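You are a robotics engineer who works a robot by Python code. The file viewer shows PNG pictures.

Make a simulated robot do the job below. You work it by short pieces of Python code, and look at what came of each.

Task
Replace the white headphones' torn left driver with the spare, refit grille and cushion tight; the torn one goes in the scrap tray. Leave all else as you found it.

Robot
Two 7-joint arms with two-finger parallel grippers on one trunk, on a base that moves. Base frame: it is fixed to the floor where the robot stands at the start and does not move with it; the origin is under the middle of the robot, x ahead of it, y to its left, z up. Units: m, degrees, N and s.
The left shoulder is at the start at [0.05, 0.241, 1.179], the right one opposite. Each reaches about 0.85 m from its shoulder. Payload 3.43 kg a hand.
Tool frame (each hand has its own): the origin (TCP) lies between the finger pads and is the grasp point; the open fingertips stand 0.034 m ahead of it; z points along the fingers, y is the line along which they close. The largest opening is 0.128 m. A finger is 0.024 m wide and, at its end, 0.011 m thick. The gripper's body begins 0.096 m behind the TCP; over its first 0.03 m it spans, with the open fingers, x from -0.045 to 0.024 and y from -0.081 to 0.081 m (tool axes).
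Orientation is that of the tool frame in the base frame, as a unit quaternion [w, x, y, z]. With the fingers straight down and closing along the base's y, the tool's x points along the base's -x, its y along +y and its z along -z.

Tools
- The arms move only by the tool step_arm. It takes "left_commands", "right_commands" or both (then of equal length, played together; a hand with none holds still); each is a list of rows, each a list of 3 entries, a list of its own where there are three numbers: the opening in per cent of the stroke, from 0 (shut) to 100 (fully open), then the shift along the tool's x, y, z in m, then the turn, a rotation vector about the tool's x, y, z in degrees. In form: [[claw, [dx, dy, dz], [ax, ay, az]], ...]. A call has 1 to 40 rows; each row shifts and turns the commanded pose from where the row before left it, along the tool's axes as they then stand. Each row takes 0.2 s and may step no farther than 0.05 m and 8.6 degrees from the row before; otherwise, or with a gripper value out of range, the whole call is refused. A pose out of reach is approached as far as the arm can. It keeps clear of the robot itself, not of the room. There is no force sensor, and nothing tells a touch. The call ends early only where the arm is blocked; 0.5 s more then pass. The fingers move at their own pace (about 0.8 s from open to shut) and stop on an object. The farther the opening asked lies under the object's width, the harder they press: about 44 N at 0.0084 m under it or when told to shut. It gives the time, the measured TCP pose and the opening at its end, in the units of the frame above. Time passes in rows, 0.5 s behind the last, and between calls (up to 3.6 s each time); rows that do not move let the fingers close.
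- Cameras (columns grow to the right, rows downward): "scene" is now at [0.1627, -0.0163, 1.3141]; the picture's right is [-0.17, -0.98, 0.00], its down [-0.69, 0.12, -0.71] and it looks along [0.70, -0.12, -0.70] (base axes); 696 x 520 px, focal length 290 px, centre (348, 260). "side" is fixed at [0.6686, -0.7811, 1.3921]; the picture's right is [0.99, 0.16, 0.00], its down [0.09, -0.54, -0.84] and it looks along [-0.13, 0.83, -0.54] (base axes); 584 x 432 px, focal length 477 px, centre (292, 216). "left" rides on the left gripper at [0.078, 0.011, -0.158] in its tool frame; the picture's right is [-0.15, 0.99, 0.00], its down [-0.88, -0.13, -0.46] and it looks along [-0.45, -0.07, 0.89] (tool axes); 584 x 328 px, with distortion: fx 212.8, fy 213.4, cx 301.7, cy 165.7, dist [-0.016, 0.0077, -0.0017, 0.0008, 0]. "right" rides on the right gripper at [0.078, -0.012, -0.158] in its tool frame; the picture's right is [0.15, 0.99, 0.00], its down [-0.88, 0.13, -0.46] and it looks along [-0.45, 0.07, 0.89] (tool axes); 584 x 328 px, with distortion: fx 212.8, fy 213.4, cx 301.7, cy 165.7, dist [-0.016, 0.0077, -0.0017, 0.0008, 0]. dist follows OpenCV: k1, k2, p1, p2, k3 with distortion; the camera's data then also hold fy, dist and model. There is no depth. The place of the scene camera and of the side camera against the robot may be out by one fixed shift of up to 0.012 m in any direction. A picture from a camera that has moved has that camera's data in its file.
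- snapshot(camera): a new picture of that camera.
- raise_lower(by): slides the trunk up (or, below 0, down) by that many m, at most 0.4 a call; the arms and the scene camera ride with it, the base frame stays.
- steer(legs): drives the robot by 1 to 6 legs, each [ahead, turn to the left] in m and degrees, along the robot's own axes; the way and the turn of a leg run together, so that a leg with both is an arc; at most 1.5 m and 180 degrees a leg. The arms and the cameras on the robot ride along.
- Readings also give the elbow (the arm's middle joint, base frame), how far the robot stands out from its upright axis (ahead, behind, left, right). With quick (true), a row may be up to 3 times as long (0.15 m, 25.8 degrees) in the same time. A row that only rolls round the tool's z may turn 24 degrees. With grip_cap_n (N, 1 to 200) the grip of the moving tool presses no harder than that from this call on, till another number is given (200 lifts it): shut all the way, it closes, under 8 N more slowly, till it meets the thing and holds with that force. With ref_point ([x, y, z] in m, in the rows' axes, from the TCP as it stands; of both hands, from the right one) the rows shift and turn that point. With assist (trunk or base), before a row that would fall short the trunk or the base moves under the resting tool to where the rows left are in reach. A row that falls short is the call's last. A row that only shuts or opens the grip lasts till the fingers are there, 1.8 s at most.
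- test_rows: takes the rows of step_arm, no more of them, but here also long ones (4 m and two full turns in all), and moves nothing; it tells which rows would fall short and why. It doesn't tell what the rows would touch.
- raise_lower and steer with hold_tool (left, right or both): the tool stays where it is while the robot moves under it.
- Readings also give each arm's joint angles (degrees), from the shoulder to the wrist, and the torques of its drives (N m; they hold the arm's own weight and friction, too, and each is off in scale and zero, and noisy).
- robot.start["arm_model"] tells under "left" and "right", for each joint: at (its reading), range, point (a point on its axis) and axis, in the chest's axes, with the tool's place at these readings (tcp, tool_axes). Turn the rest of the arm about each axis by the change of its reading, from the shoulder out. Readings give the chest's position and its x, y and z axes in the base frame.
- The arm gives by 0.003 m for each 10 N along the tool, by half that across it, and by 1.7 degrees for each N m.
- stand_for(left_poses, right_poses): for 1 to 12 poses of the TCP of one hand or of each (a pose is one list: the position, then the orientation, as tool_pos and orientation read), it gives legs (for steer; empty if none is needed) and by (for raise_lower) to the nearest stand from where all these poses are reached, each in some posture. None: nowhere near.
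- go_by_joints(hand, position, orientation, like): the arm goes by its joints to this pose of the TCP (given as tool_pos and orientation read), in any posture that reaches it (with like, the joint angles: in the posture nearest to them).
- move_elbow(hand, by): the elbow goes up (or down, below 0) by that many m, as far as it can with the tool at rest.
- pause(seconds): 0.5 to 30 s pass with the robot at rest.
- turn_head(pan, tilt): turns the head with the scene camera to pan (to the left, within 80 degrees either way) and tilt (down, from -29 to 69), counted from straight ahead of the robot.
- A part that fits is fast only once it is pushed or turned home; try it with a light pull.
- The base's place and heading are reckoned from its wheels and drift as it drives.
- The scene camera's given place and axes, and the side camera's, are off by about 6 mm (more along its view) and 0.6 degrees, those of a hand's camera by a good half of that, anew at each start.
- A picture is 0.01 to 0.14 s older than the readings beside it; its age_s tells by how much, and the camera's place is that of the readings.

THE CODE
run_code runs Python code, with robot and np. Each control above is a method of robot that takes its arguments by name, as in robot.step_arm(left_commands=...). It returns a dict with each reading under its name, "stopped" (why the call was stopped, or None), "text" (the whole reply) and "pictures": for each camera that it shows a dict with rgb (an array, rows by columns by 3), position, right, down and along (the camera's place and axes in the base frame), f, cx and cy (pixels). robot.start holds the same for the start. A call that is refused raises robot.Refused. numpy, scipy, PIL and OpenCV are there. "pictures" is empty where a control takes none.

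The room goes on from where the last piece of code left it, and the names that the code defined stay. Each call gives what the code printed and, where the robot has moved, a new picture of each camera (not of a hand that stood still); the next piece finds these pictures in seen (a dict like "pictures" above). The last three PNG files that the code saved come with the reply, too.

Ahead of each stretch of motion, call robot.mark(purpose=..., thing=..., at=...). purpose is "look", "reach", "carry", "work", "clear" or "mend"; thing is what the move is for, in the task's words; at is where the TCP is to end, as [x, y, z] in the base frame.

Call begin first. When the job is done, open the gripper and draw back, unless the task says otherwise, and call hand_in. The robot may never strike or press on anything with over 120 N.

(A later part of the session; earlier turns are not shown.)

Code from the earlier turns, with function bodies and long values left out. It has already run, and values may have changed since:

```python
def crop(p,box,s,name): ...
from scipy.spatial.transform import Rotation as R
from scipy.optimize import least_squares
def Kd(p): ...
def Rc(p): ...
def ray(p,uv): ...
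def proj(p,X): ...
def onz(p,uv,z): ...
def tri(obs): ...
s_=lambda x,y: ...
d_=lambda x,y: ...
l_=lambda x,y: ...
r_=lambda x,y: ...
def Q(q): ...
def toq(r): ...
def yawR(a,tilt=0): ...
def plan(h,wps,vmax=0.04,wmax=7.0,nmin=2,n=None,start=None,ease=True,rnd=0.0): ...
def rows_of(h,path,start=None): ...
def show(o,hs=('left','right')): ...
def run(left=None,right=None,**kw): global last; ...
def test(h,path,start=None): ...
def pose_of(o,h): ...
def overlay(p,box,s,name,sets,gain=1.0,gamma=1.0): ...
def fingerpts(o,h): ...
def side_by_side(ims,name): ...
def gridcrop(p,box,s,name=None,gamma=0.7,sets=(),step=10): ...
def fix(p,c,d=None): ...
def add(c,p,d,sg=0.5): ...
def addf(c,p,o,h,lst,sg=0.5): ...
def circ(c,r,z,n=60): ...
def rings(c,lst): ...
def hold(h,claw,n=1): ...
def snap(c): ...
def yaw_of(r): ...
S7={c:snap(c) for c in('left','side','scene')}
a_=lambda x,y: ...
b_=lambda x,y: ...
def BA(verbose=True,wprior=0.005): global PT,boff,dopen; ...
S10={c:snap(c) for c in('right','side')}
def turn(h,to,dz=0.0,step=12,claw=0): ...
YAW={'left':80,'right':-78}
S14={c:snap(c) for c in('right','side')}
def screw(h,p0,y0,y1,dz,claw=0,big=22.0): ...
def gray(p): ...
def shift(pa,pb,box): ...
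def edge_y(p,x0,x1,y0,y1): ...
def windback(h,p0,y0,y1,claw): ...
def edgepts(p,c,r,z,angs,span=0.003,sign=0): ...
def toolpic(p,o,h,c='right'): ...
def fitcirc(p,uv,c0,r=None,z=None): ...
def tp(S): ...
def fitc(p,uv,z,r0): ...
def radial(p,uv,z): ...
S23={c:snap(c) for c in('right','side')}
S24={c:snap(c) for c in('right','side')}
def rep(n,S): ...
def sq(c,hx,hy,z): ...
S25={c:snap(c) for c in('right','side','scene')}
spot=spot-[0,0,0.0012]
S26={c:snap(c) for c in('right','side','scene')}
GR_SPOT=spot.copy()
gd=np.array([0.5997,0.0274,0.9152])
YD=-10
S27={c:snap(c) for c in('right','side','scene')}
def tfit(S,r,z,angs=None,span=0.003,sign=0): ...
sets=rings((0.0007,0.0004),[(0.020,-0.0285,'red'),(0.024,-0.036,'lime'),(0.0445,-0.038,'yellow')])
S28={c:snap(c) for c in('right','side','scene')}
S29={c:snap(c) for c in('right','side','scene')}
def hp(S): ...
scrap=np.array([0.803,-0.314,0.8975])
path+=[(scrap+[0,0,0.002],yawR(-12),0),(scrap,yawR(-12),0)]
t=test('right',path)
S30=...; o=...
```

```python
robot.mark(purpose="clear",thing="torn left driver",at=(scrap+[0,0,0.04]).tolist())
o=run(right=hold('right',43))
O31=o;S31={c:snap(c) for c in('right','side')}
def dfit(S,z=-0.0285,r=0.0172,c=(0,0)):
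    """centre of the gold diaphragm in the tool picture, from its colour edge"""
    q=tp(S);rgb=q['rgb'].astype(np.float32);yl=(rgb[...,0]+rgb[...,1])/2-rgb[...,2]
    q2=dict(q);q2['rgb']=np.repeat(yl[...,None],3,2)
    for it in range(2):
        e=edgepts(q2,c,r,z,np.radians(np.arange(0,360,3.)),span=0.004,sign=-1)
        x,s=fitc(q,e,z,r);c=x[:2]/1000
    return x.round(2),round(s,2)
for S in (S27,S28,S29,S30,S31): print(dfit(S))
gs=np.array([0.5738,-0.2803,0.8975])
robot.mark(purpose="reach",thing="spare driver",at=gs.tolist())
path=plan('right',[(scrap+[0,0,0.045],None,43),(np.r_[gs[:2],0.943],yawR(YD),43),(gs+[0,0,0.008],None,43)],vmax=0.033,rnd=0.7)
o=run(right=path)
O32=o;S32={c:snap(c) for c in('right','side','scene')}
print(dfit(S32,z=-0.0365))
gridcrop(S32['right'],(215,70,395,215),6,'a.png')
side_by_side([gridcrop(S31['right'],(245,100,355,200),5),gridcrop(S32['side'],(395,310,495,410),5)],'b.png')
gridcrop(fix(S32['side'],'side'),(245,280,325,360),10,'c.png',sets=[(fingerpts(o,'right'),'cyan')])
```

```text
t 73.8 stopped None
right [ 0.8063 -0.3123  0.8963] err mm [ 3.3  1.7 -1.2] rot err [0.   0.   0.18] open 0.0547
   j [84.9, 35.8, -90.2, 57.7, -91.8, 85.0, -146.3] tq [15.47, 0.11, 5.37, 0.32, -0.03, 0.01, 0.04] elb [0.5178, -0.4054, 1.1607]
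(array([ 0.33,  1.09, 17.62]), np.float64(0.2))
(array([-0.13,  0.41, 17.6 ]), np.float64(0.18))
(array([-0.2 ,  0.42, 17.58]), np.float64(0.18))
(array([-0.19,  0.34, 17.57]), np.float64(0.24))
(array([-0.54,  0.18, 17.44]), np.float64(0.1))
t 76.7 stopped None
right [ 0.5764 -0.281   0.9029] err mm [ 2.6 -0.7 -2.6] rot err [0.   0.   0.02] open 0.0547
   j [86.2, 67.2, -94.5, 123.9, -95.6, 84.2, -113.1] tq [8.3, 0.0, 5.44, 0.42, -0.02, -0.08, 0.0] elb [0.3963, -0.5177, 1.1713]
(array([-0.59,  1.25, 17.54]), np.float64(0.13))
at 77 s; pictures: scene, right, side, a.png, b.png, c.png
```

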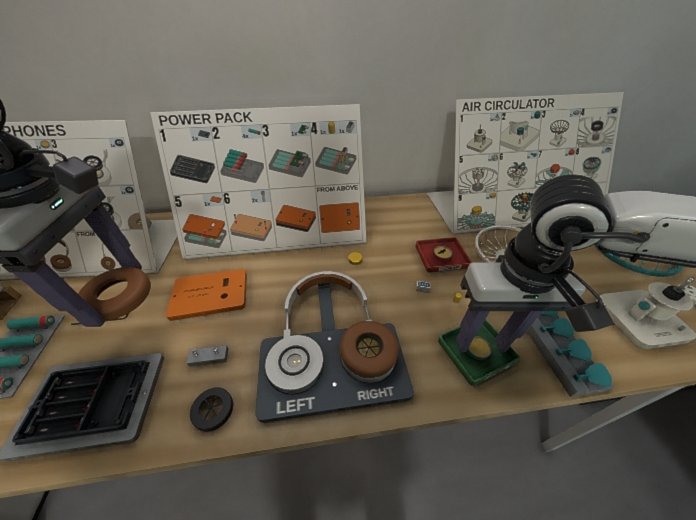

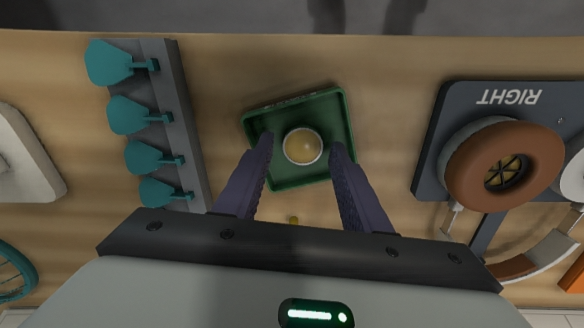

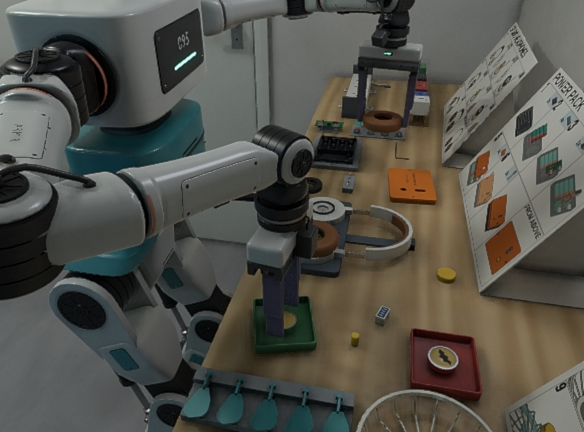

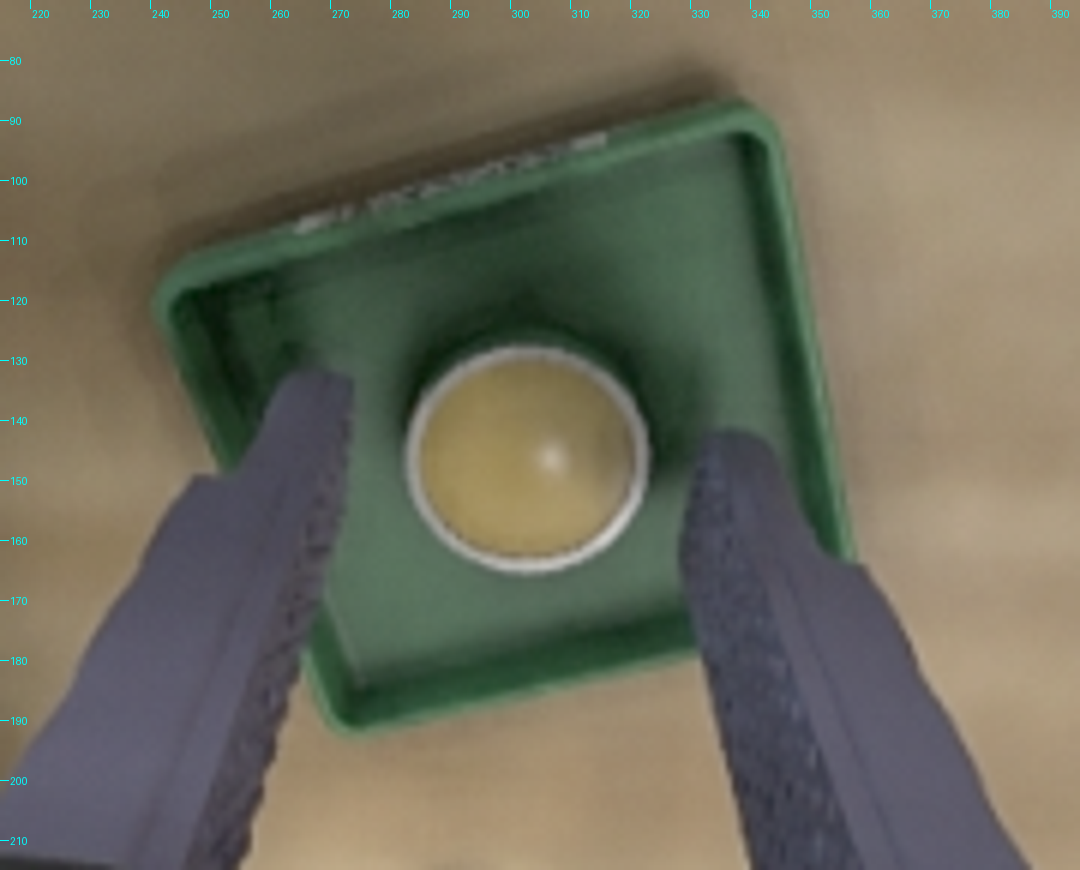

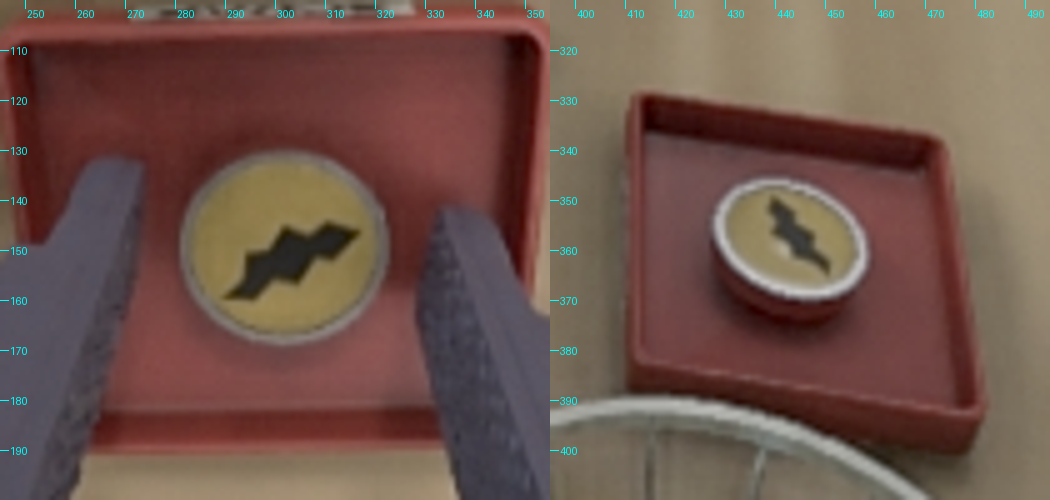

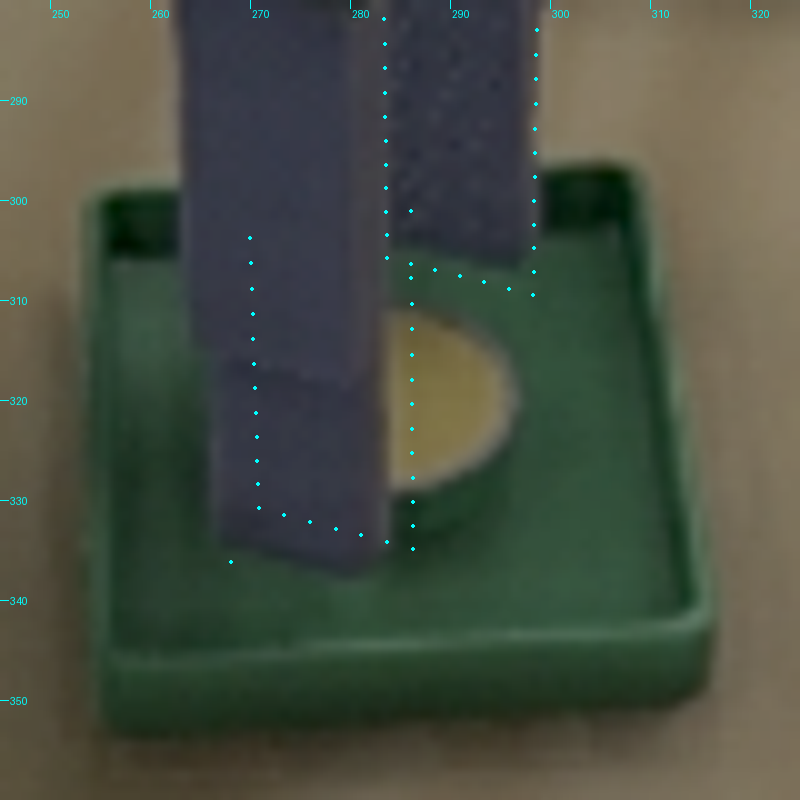

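```python
def t2w(v,yaw): return R.from_euler('z',yaw,degrees=True).apply([v[0],v[1],0])
gs=gs+t2w((-0.00046,0.00084),YD)-[0,0,0.0003]
robot.mark(purpose="reach",thing="spare driver",at=gs.tolist())
o=run(right=plan('right',[(gs,None,43)],n=2)+[(gs,yawR(YD),0)],grip_cap_n=16)
O33=o;S33={c:snap(c) for c in('right','side','scene')}
print(dfit(S33),dfit(S28))
side_by_side([gridcrop(S28['right'],(260,110,345,190),7),gridcrop(S33['right'],(260,110,345,190),7)],'a.png')
gridcrop(fix(S33['side'],'side'),(245,280,325,360),10,'c.png',sets=[(fingerpts(o,'right'),'cyan')])
```

```text
t 79.2 stopped None
right [ 0.5768 -0.2784  0.8962] err mm [ 3.3  1.  -1. ] rot err [0.   0.   0.02] open 0.0389
   j [85.2, 66.9, -94.9, 123.6, -96.7, 83.4, -112.9] tq [8.83, 0.47, 5.79, 0.57, -0.01, 0.04, 0.03] elb [0.3957, -0.5183, 1.1725]
(array([-0.09,  0.3 , 17.63]), np.float64(0.18)) (array([-0.13,  0.41, 17.6 ]), np.float64(0.18))
at 79 s; pictures: scene, right, side, a.png, c.png
```

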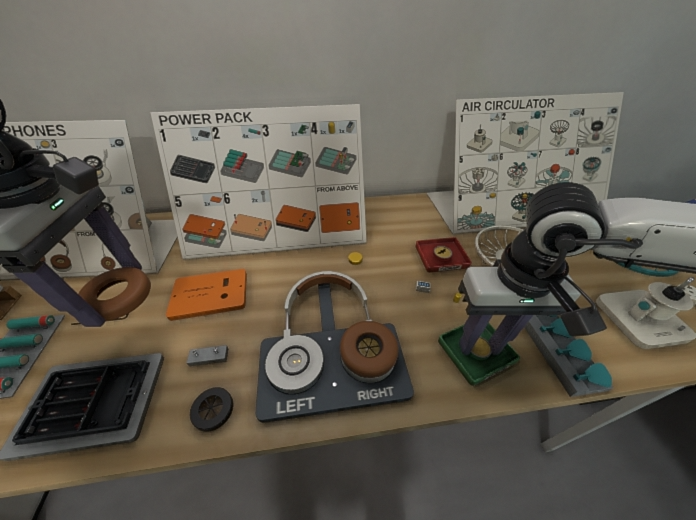

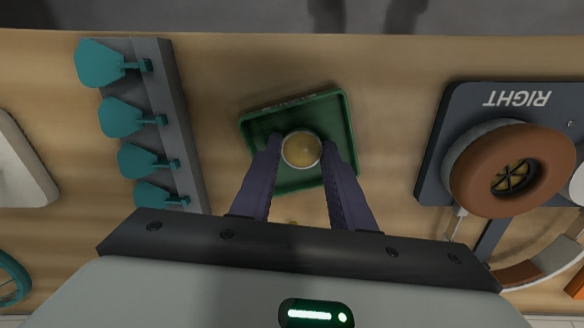

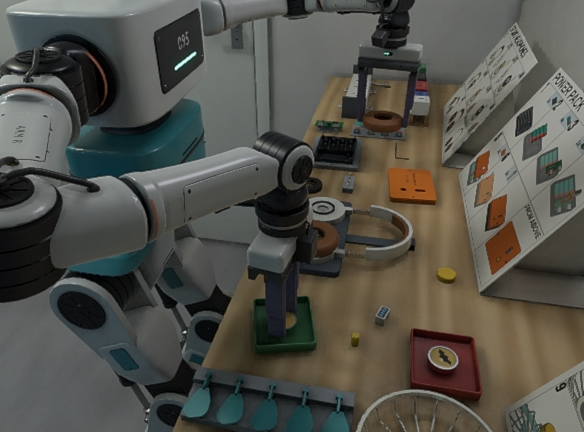

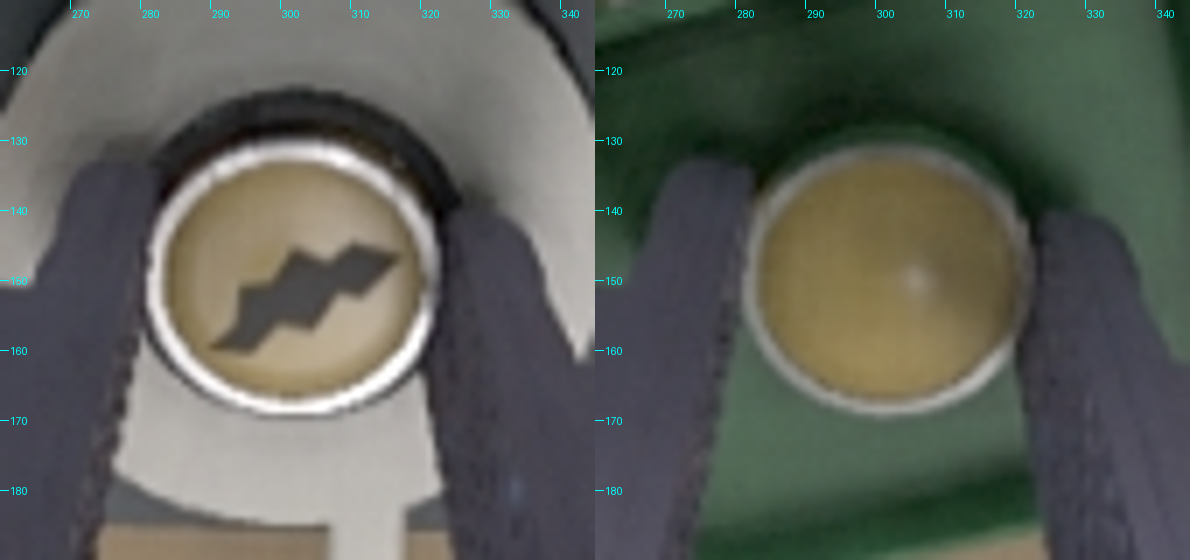

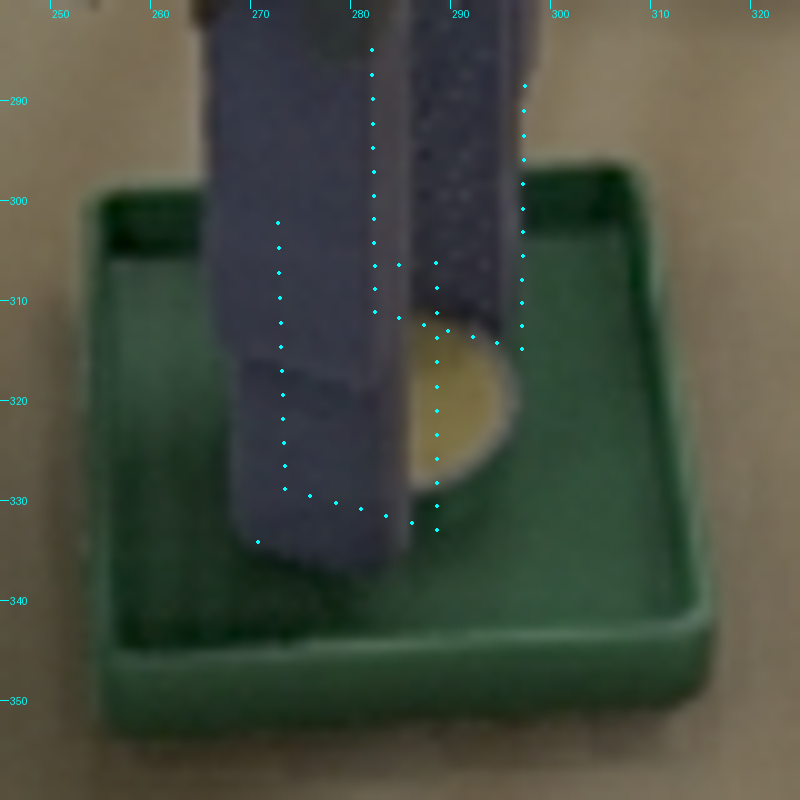

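```python
robot.mark(purpose="carry",thing="spare driver",at=gd.tolist())
path=plan('right',[(np.r_[gs[:2],0.965],None,0),(np.r_[gd[:2],0.968],None,0),(gd+[0,0,0.015],None,0)],vmax=0.033,rnd=0.7)
path+=[(gd+[0,0,0.009],yawR(YD),0)]
print([p[0].round(3).tolist() for p in path])
o=run(right=path)
O34=o;S34={c:snap(c) for c in('right','side','scene')}
def cupfit(S,z,yaw,r=0.0445):
    q=tp(S);c=(0,0)
    an=np.r_[np.arange(-38,38,1.5),np.arange(105,256,1.5)]
    yoke=(12-yaw+180)%360-180
    an=an[np.abs((an-yoke+180)%360-180)>12]
    for it in range(2):
        e=edgepts(q,c,r,z,np.radians(an),span=0.0025,sign=-1);x,s=fitc(q,e,z,r);c=x[:2]/1000
    return x.round(2),round(s,2)
def collarfit(S,z,an=np.arange(135,226,1.5),r=0.024):
    q=tp(S);c=(0,0)
    e=edgepts(q,c,r,z,np.radians(an),span=0.003,sign=1);X=np.array([onz(q,u,z) for u in e])
    s=least_squares(lambda x:(np.hypot(X[:,0]-x[0],X[:,1]-x[1])-r)*1000,[0,0],loss='soft_l1',f_scale=0.15,x_scale=0.001)
    return (s.x*1000).round(2)
for S,dz in ((S27,0),(S28,0),(S29,0.006),(S34,0.009)): print(dfit(S),cupfit(S,-0.036-dz,YD),collarfit(S,-0.036-dz))
side_by_side([gridcrop(S29['right'],(245,90,360,195),5.5),gridcrop(S34['right'],(245,90,360,195),5.5)],'a.png')
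side_by_side([gridcrop(S29['side'],(297,180,349,225),11),gridcrop(S34['side'],(297,180,349,225),11)],'b.png')
```

```text
[[0.573, -0.279, 0.908], [0.573, -0.279, 0.932], [0.574, -0.274, 0.958], [0.576, -0.25, 0.965], [0.579, -0.219, 0.966], [0.581, -0.188, 0.966], [0.584, -0.157, 0.966], [0.587, -0.125, 0.967], [0.589, -0.094, 0.967], [0.592, -0.063, 0.967], [0.595, -0.032, 0.967], [0.597, -0.0, 0.968], [0.599, 0.022, 0.96], [0.6, 0.027, 0.941], [0.6, 0.027, 0.93], [0.6, 0.027, 0.924]]
t 82.8 stopped None
right [0.6025 0.0274 0.9241] err mm [ 2.8  0.  -0.1] rot err [0.01 0.11 0.02] open 0.0389
   j [89.6, 8.9, -93.3, 96.2, -90.5, 86.8, -82.7] tq [12.7, 0.36, 6.48, 0.23, -0.05, -0.08, 0.03] elb [0.5679, -0.2682, 1.1766]
(array([ 0.33,  1.09, 17.62]), np.float64(0.2)) (array([-1.5 ,  0.46, 45.  ]), np.float64(0.67)) [-1.52  0.76]
(array([-0.13,  0.41, 17.6 ]), np.float64(0.18)) (array([-1.65,  0.39, 44.95]), np.float64(0.75)) [-1.45  0.59]
(array([-0.2 ,  0.42, 17.58]), np.float64(0.18)) (array([-0.76,  0.62, 45.07]), np.float64(0.71)) [-1.05  0.78]
(array([-0.08,  0.46, 17.55]), np.float64(0.18)) (array([-2.1 , -0.83, 44.95]), np.float64(0.73)) [-2.11 -0.53]
at 83 s; pictures: scene, right, side, a.png, b.png
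```

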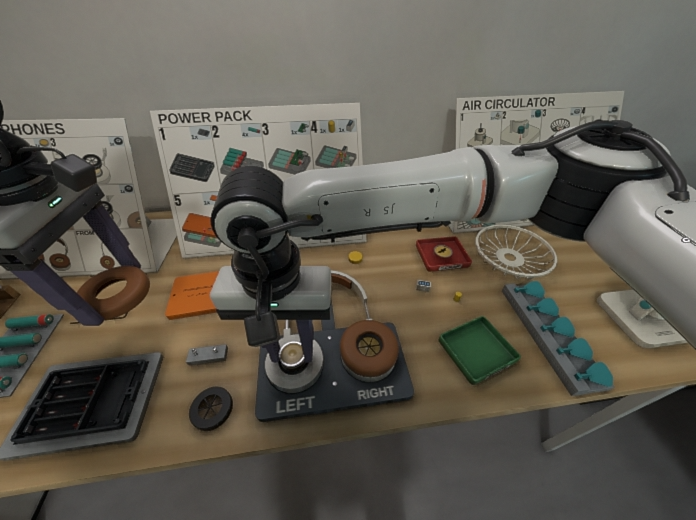

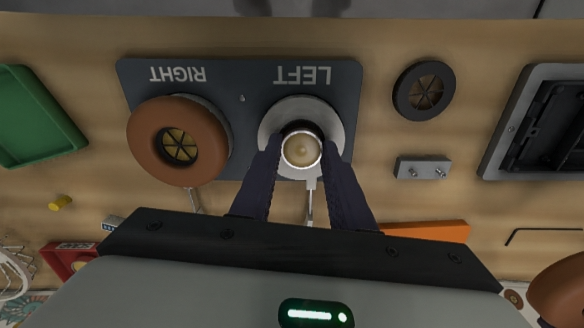

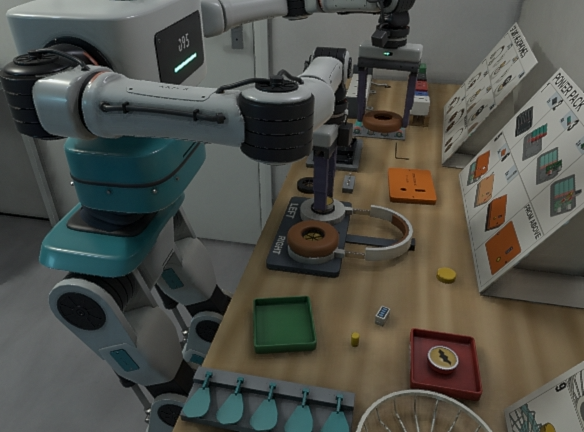

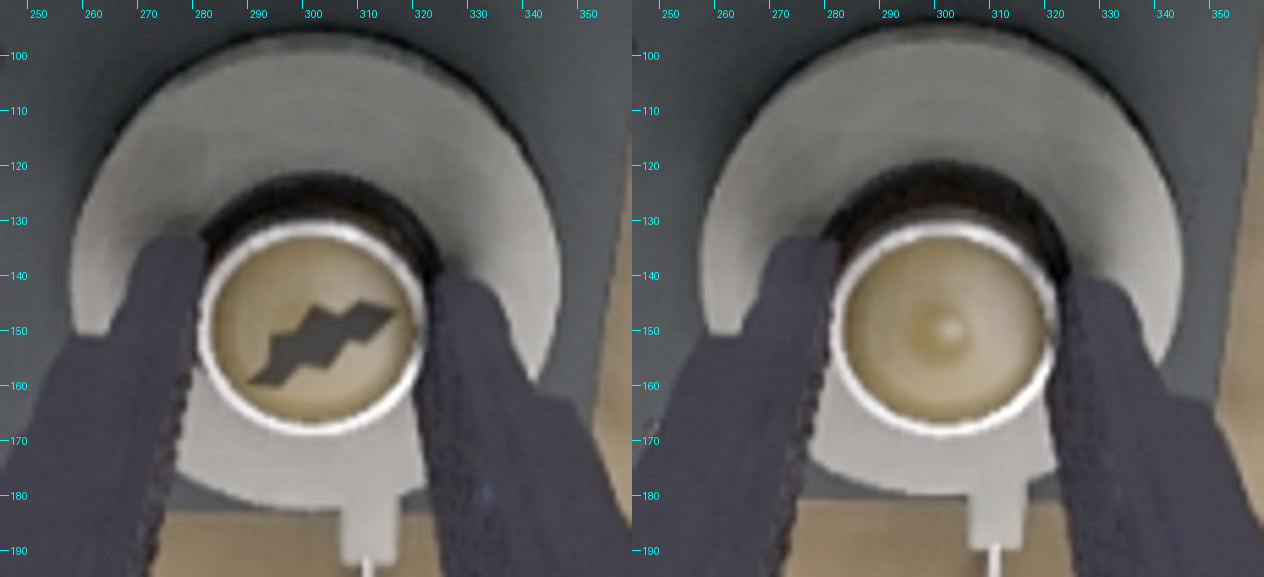

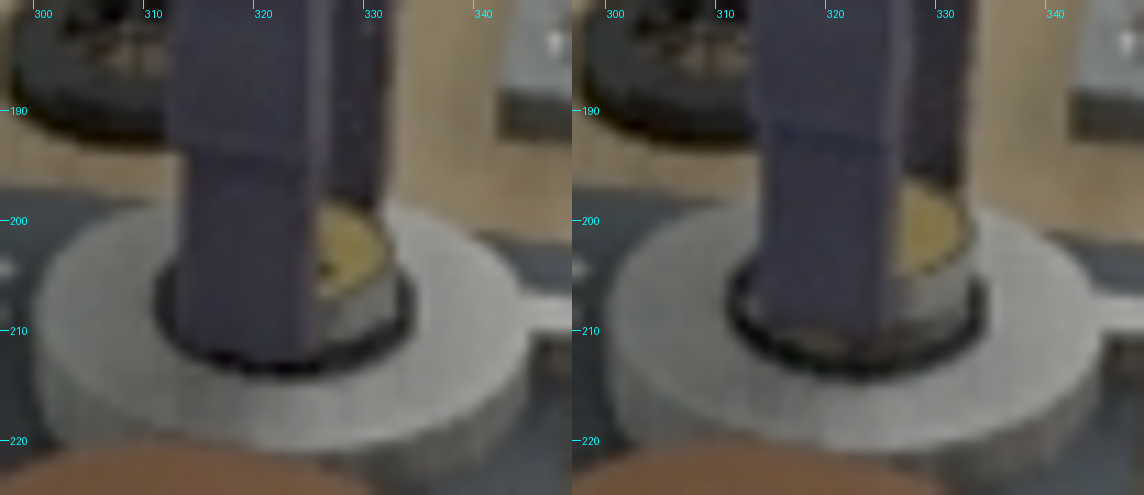

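```python
gd2=gd+t2w((-0.00055,-0.0012),YD)
robot.mark(purpose="carry",thing="spare driver",at=gd2.tolist())
o=run(right=[(gd2+[0,0,dz],yawR(YD),0) for dz in (0.0075,0.0055,0.0035,0.0018,0.0005,0.0)])
O35=o;S35={c:snap(c) for c in('right','side','scene')}
for S,dz in ((S28,0),(S35,0)): print(dfit(S),cupfit(S,-0.036-dz,YD),collarfit(S,-0.036-dz))
side_by_side([gridcrop(S28['right'],(245,90,360,195),5.5),gridcrop(S35['right'],(245,90,360,195),5.5)],'a.png')
side_by_side([gridcrop(S28['side'],(297,180,349,225),11),gridcrop(S35['side'],(297,180,349,225),11)],'b.png')
hp(S35)
```

```text
t 84.2 stopped None
right [0.5999 0.028  0.9157] err mm [1.  1.7 0.5] rot err [0.   0.   0.02] open 0.0389
   j [88.9, 9.1, -94.0, 96.7, -91.5, 86.0, -82.4] tq [11.7, -0.66, 5.64, -0.14, -0.06, -0.12, 0.0] elb [0.5711, -0.2719, 1.1711]
(array([-0.13,  0.41, 17.6 ]), np.float64(0.18)) (array([-1.65,  0.39, 44.95]), np.float64(0.75)) [-1.45  0.59]
(array([-0.05,  0.43, 17.58]), np.float64(0.16)) (array([-1.52,  0.54, 44.84]), np.float64(0.77)) [-1.49  0.64]
Rcush [-0.12 -0.  ] band L [-0.26  0.1 ]
at 84 s; pictures: scene, right, side, a.png, b.png
```

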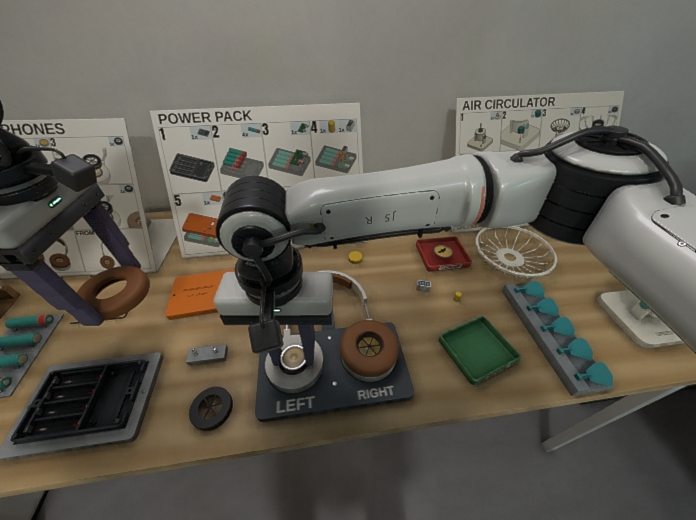

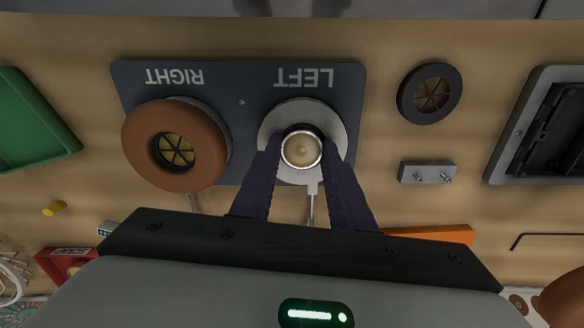

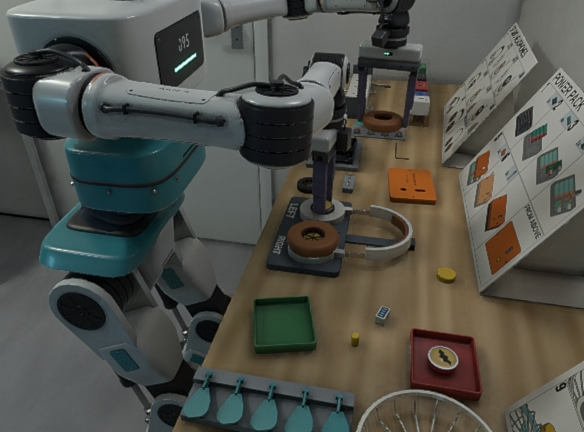

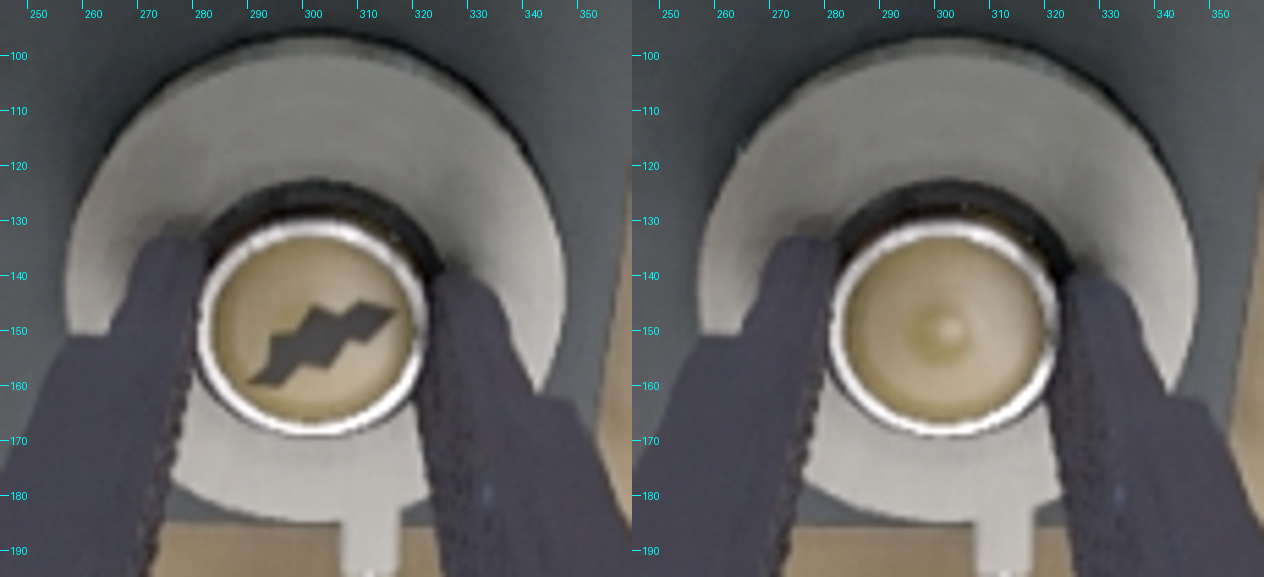

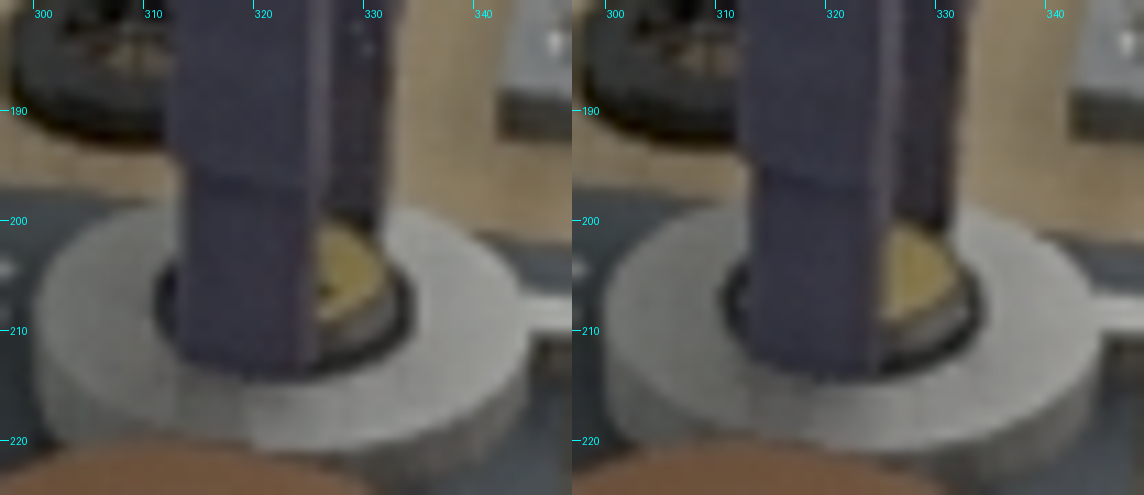

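```python
robot.mark(purpose="work",thing="spare driver",at=(gd2-[0,0,0.001]).tolist())
gp=gd2-[0,0,0.001]
o=run(right=[(gp,yawR(YD),0),(gp,yawR(YD),0),(gp,yawR(YD),45)])
O36=o;S36={c:snap(c) for c in('right','side','scene')}
print(dfit(S36),cupfit(S36,-0.036,YD),collarfit(S36,-0.036))
robot.mark(purpose="reach",thing="left grille",at=GR_SPOT.tolist())
path=plan('right',[(gd2+[0,0,0.03],yawR(YD+3),48),((0.575,0.10,0.947),yawR(35),56),(np.r_[GR_SPOT[:2],0.925],yawR(66),56),(GR_SPOT+[0,0,0.006],yawR(68),56)],vmax=0.025,wmax=8,rnd=0.6)
path+=[(GR_SPOT+[0,0,0.002],yawR(68),56),(GR_SPOT+[0,0,0.0004],yawR(68),56)]
print([p[0].round(3).tolist() for p in path])
o=run(right=path);YAW['right']=68
O37=o;S37={c:snap(c) for c in('right','side','scene')}
def grfit(S,z=-0.0255):
    q=tp(S);c=(0.0008,0.0004)
    ef=edgepts(q,c,0.0295,z,np.radians(np.arange(-62,63,1.5)),span=0.003,sign=1)
    en=edgepts(q,c,0.029,z-0.009,np.radians(np.arange(118,243,1.5)),span=0.003,sign=1)
    X=np.r_[[onz(q,u,z) for u in ef],[onz(q,u,z-0.009) for u in en]]
    s=least_squares(lambda x:(np.hypot(X[:,0]-x[0],X[:,1]-x[1])-x[2])*1000,[0,0,0.029],loss='soft_l1',f_scale=0.15,x_scale=0.001)
    return (s.x*1000).round(2),round(np.std(s.fun),2)
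for S in(S10,S14,S23,S24,S25,S26,S37): print(grfit(S))
side_by_side([gridcrop(S26['right'],(245,100,360,195),5.5),gridcrop(S37['right'],(245,100,360,195),5.5)],'a.png')
side_by_side([gridcrop(S26['side'],(297,190,349,225),12),gridcrop(S37['side'],(297,190,349,225),12)],'b.png')
side_by_side([gridcrop(S26['right'],(130,0,260,70),5),gridcrop(S37['right'],(130,0,260,70),5)],'c.png')
```

```text
t 85.3 stopped None
right [0.6009 0.0274 0.9139] err mm [ 2.   1.1 -0.3] rot err [0.   0.   0.02] open 0.0576
   j [88.8, 9.1, -94.1, 96.7, -91.6, 86.0, -82.4] tq [12.41, 0.33, 6.32, 0.52, -0.02, -0.03, 0.07] elb [0.5684, -0.2721, 1.172]
(array([ 0.25,  3.28, 17.72]), np.float64(0.18)) (array([-0.93,  1.96, 45.18]), np.float64(0.64)) [-1.13  2.35]
[[0.599, 0.026, 0.923], [0.599, 0.028, 0.938], [0.595, 0.037, 0.945], [0.591, 0.05, 0.946], [0.587, 0.064, 0.946], [0.582, 0.077, 0.946], [0.578, 0.091, 0.947], [0.574, 0.104, 0.945], [0.569, 0.117, 0.94], [0.564, 0.129, 0.935], [0.56, 0.142, 0.929], [0.556, 0.151, 0.918], [0.556, 0.152, 0.901], [0.556, 0.152, 0.893], [0.556, 0.152, 0.889], [0.556, 0.152, 0.887]]
t 88.7 stopped None
right [0.5552 0.1533 0.8958] err mm [-0.8  1.3  8.4] rot err [-0.12 -1.05 -0.02] open 0.0704
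   j [86.6, -14.5, -96.0, 79.2, -93.2, 84.7, -154.0] tq [5.69, -0.62, 0.5, 0.16, 0.48, -0.61, 0.05] elb [0.5557, -0.1471, 1.1625]
(array([ 0.85,  0.39, 29.56]), np.float64(0.11))
(array([ 0.84,  0.45, 29.71]), np.float64(0.69))
(array([ 0.98,  0.34, 29.49]), np.float64(0.69))
(array([ 1.01,  0.32, 29.47]), np.float64(0.64))
(array([ 1.02,  0.39, 29.51]), np.float64(0.72))
(array([ 0.93,  0.33, 29.48]), np.float64(0.55))
(array([ 1.03,  2.18, 28.64]), np.float64(1.9))
at 89 s; pictures: scene, right, side, a.png, b.png, c.png
```

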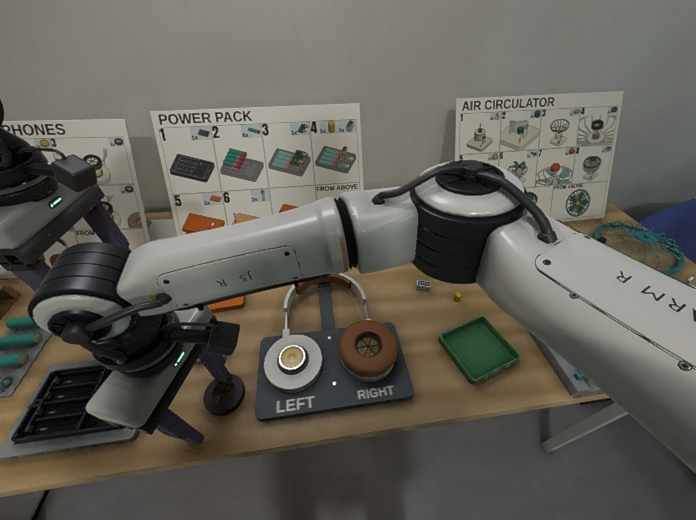

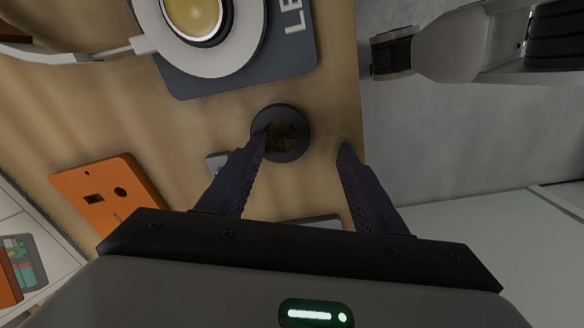

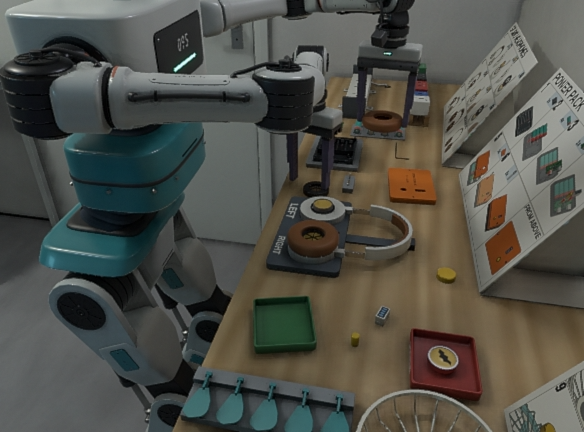

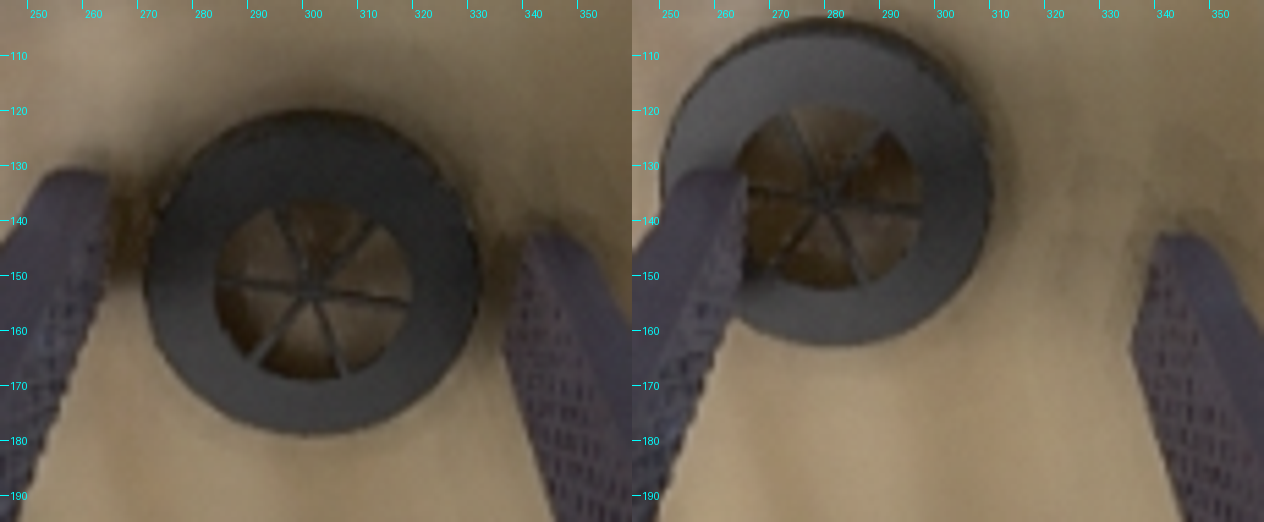

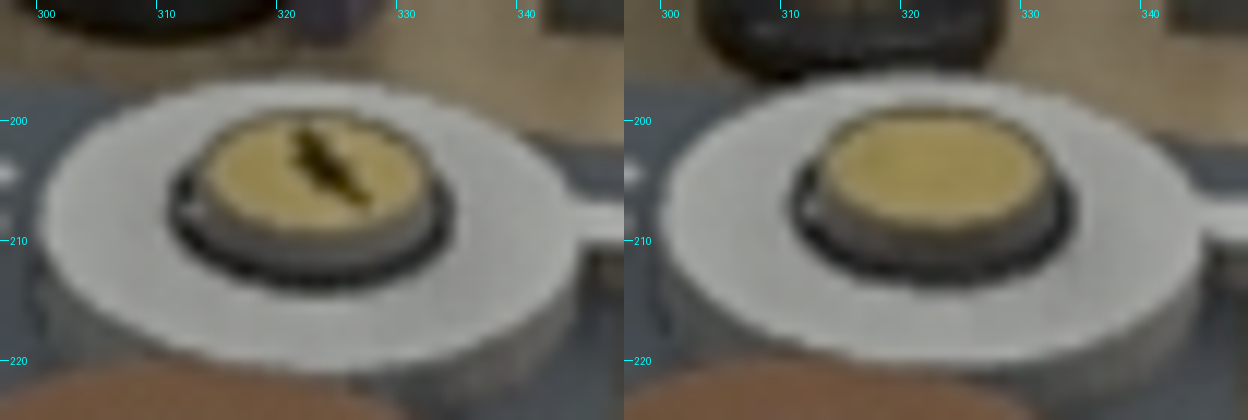

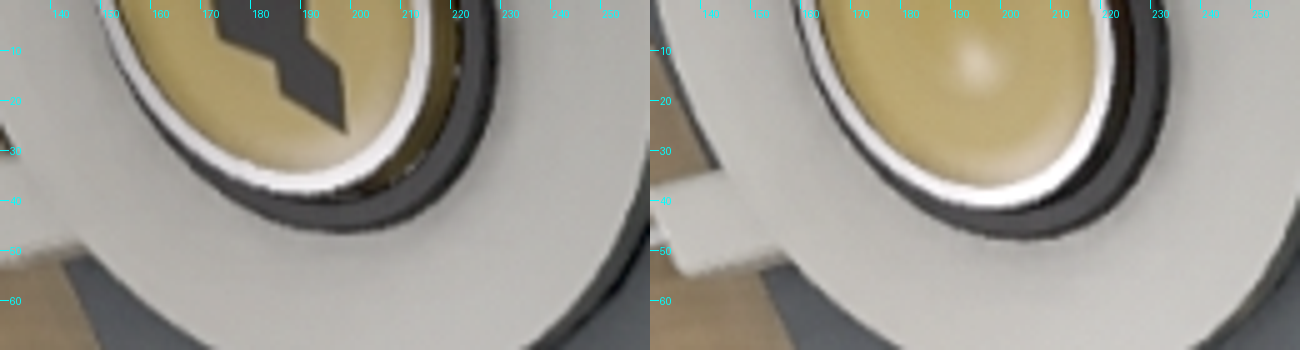

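```python
side_by_side([gridcrop(S['scene'],(170,320,330,450),2.7) for S in (S35,S36,S37)],'a.png')
side_by_side([gridcrop(S['side'],(280,165,360,235),5.4) for S in (S35,S36,S37)],'b.png')
side_by_side([gridcrop(S['right'],(245,50,475,200),2.8) for S in (S35,S36)],'c.png')
for n,S in ((27,S27),(35,S35),(36,S36),(37,S37)):
    print(n,'plate',shift(S7['side'],S['side'],(262,228,286,272)),end=' ');hp(S)
    print('   scene cam',S['scene']['position'],S['scene']['along'], 'green',shift(S35['side'],S['side'],(248,290,322,358)))
print(O37['text'])
```

```text
27 plate [-0.09  0.09] Rcush [-0.26 -0.21] band L [-0.17  0.26]
   scene cam [ 0.3717 -0.0162  1.3184] [ 0.6983 -0.1238 -0.705 ] green [ 0.25 -0.11]
35 plate [-0.04  0.09] Rcush [-0.12 -0.  ] band L [-0.26  0.1 ]
   scene cam [ 0.3716 -0.0162  1.3158] [ 0.6984 -0.1238 -0.7049] green [0. 0.]
36 plate [-0.06  0.09] Rcush [-0.09 -0.38] band L [-0.08 -0.22]
   scene cam [ 0.3718 -0.0161  1.3157] [ 0.6983 -0.1239 -0.705 ] green [ 0.02 -0.  ]
37 plate [-0.05  0.05] Rcush [-0.09 -0.39] band L [ 0.14 -0.03]
   scene cam [ 0.3702 -0.0168  1.3164] [ 0.6994 -0.1234 -0.704 ] green [0.17 0.01]
time: 88.7
left_tool_pos: [0.7084, 0.2793, 1.0]
left_orientation: [0.001, -0.641, 0.768, 0.0]
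left_opening: 0.0918
left_joint angles: [93.4, 49.8, -85.1, 91.9, -87.7, 97.3, -57.9]
left_joint torques: [6.02, 0.77, 8.27, -0.54, -0.24, 0.04, 0.35]
left_elbow: [0.4755, 0.464, 1.1969]
right_tool_pos: [0.5552, 0.1533, 0.8958]
right_orientation: [0.007, -0.559, 0.829, -0.006]
right_opening: 0.0704
right_joint angles: [86.6, -14.5, -96.0, 79.2, -93.2, 84.7, -154.0]
right_joint torques: [5.69, -0.62, 0.5, 0.16, 0.48, -0.61, 0.05]
right_elbow: [0.5557, -0.1471, 1.1625]
right joints allow a turn about the tool's z of: [330.0, -10.0]
trunk travel left (down, up): [-0.354, 0.047]
robot x, y, heading: [0.2105, 0.0023, -0.0]
stands out: [0.566, 0.28, 0.529, 0.303]
chest position: [0.2074, -0.0004, 1.1818]
chest axes: [[1.0, -0.0016, 0.0015], [0.0016, 1.0, 0.0006], [-0.0015, -0.0006, 1.0]]
head pan, tilt: [-10.0, 44.8]
at 89 s; pictures: a.png, b.png, c.png
```

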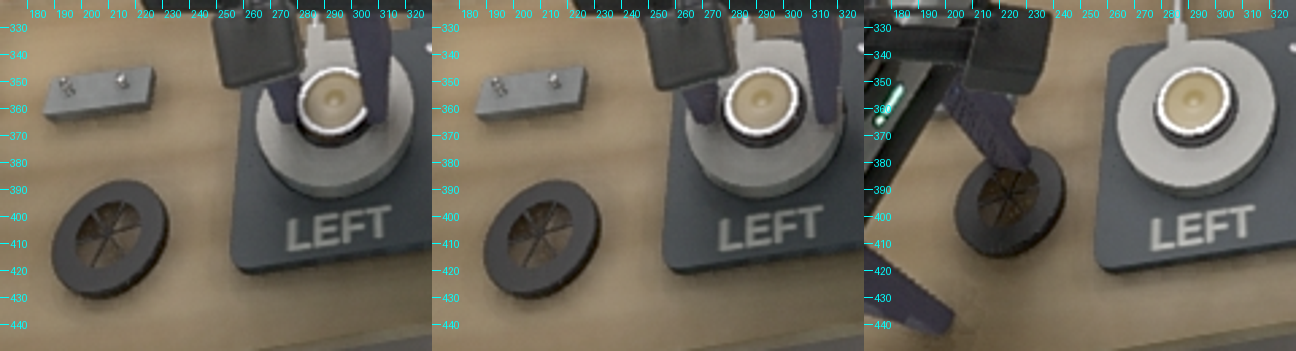

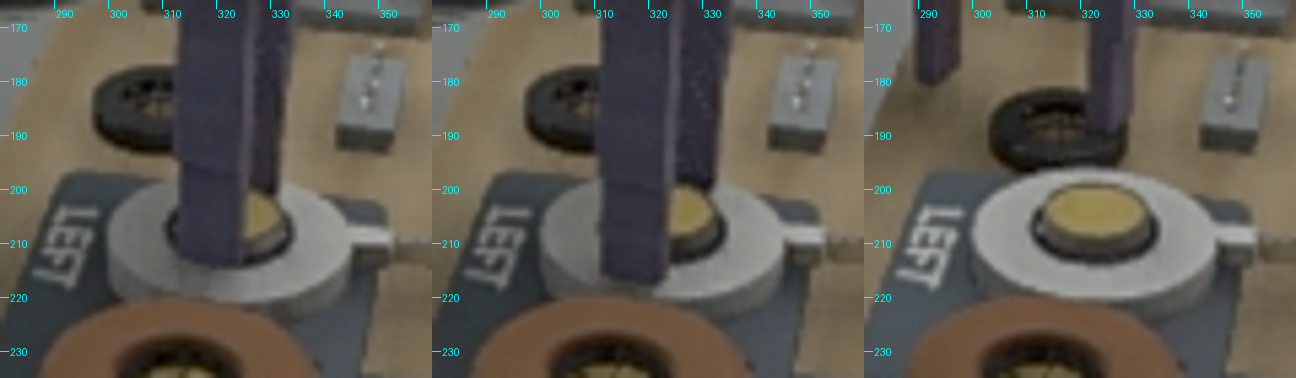

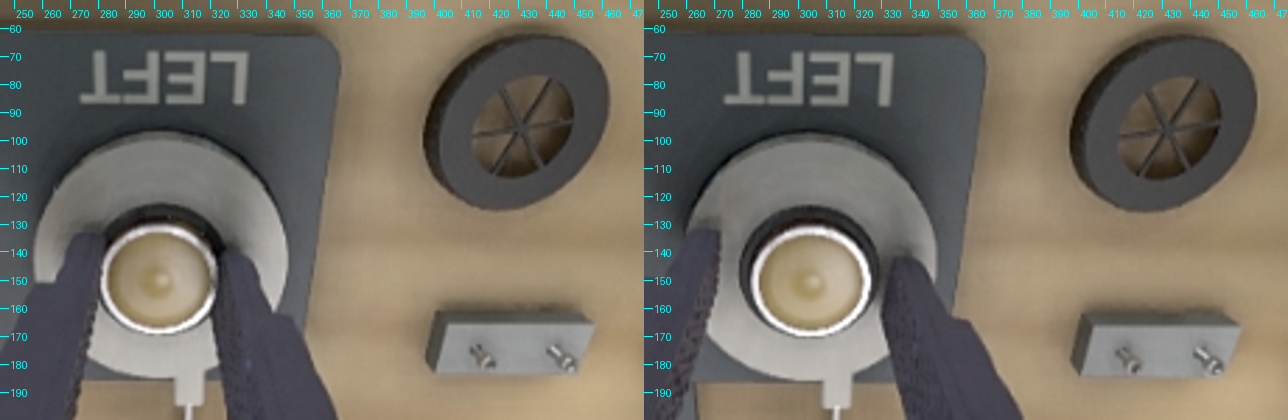

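```python
Xn=onz(fix(S37['right'],'right'),(280.3,135.8),0.860);X2=onz(fix(S37['scene'],'scene'),(223.5,393.0),0.860)
X0=onz(fix(S26['right'],'right'),(301.9,152.7),0.860);X20=onz(fix(S35['scene'],'scene'),(210.6,408.3),0.860)
print(Xn,X2,X0,X20)
gn=GR_SPOT+np.r_[(Xn-X0)[:2],0];print(gn,(X2-X20))
robot.mark(purpose="mend",thing="left grille",at=(gn+[0,0,0.014]).tolist())
path=[(GR_SPOT+[0,0,dz],yawR(68),56) for dz in (0.007,0.014)]
path+=plan('right',[(GR_SPOT+[0,0,0.018],None,58),(gn+[0,0,0.016],None,60)],vmax=0.012,start=path[-1],rnd=0.3)
o=run(right=path)
O38=o;S38={c:snap(c) for c in('right','side','scene')}
print(grfit(S38,z=-0.0255-0.016))
side_by_side([gridcrop(S38['right'],(225,80,380,205),5),gridcrop(S38['side'],(280,165,360,235),6)],'a.png')
```

```text
[0.57425418 0.13794317 0.86      ] [0.57261429 0.1368914  0.86      ] [0.55846716 0.15421036 0.86      ] [0.55375211 0.15281574 0.86      ]
[0.57178702 0.13573281 0.887     ] [ 0.01886218 -0.01592434  0.        ]
t 90.6 stopped None
right [0.5716 0.1368 0.9022] err mm [-0.2  1.1 -0.8] rot err [0.1  0.06 0.14] open 0.0799
   j [87.3, -10.9, -95.0, 80.3, -91.8, 85.1, -156.8] tq [12.32, -0.31, 6.17, 0.21, 0.01, 0.0, -0.01] elb [0.5592, -0.1639, 1.1659]
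(array([ 0.08, -1.45, 29.44]), np.float64(0.68))
at 91 s; pictures: scene, right, side, a.png
```

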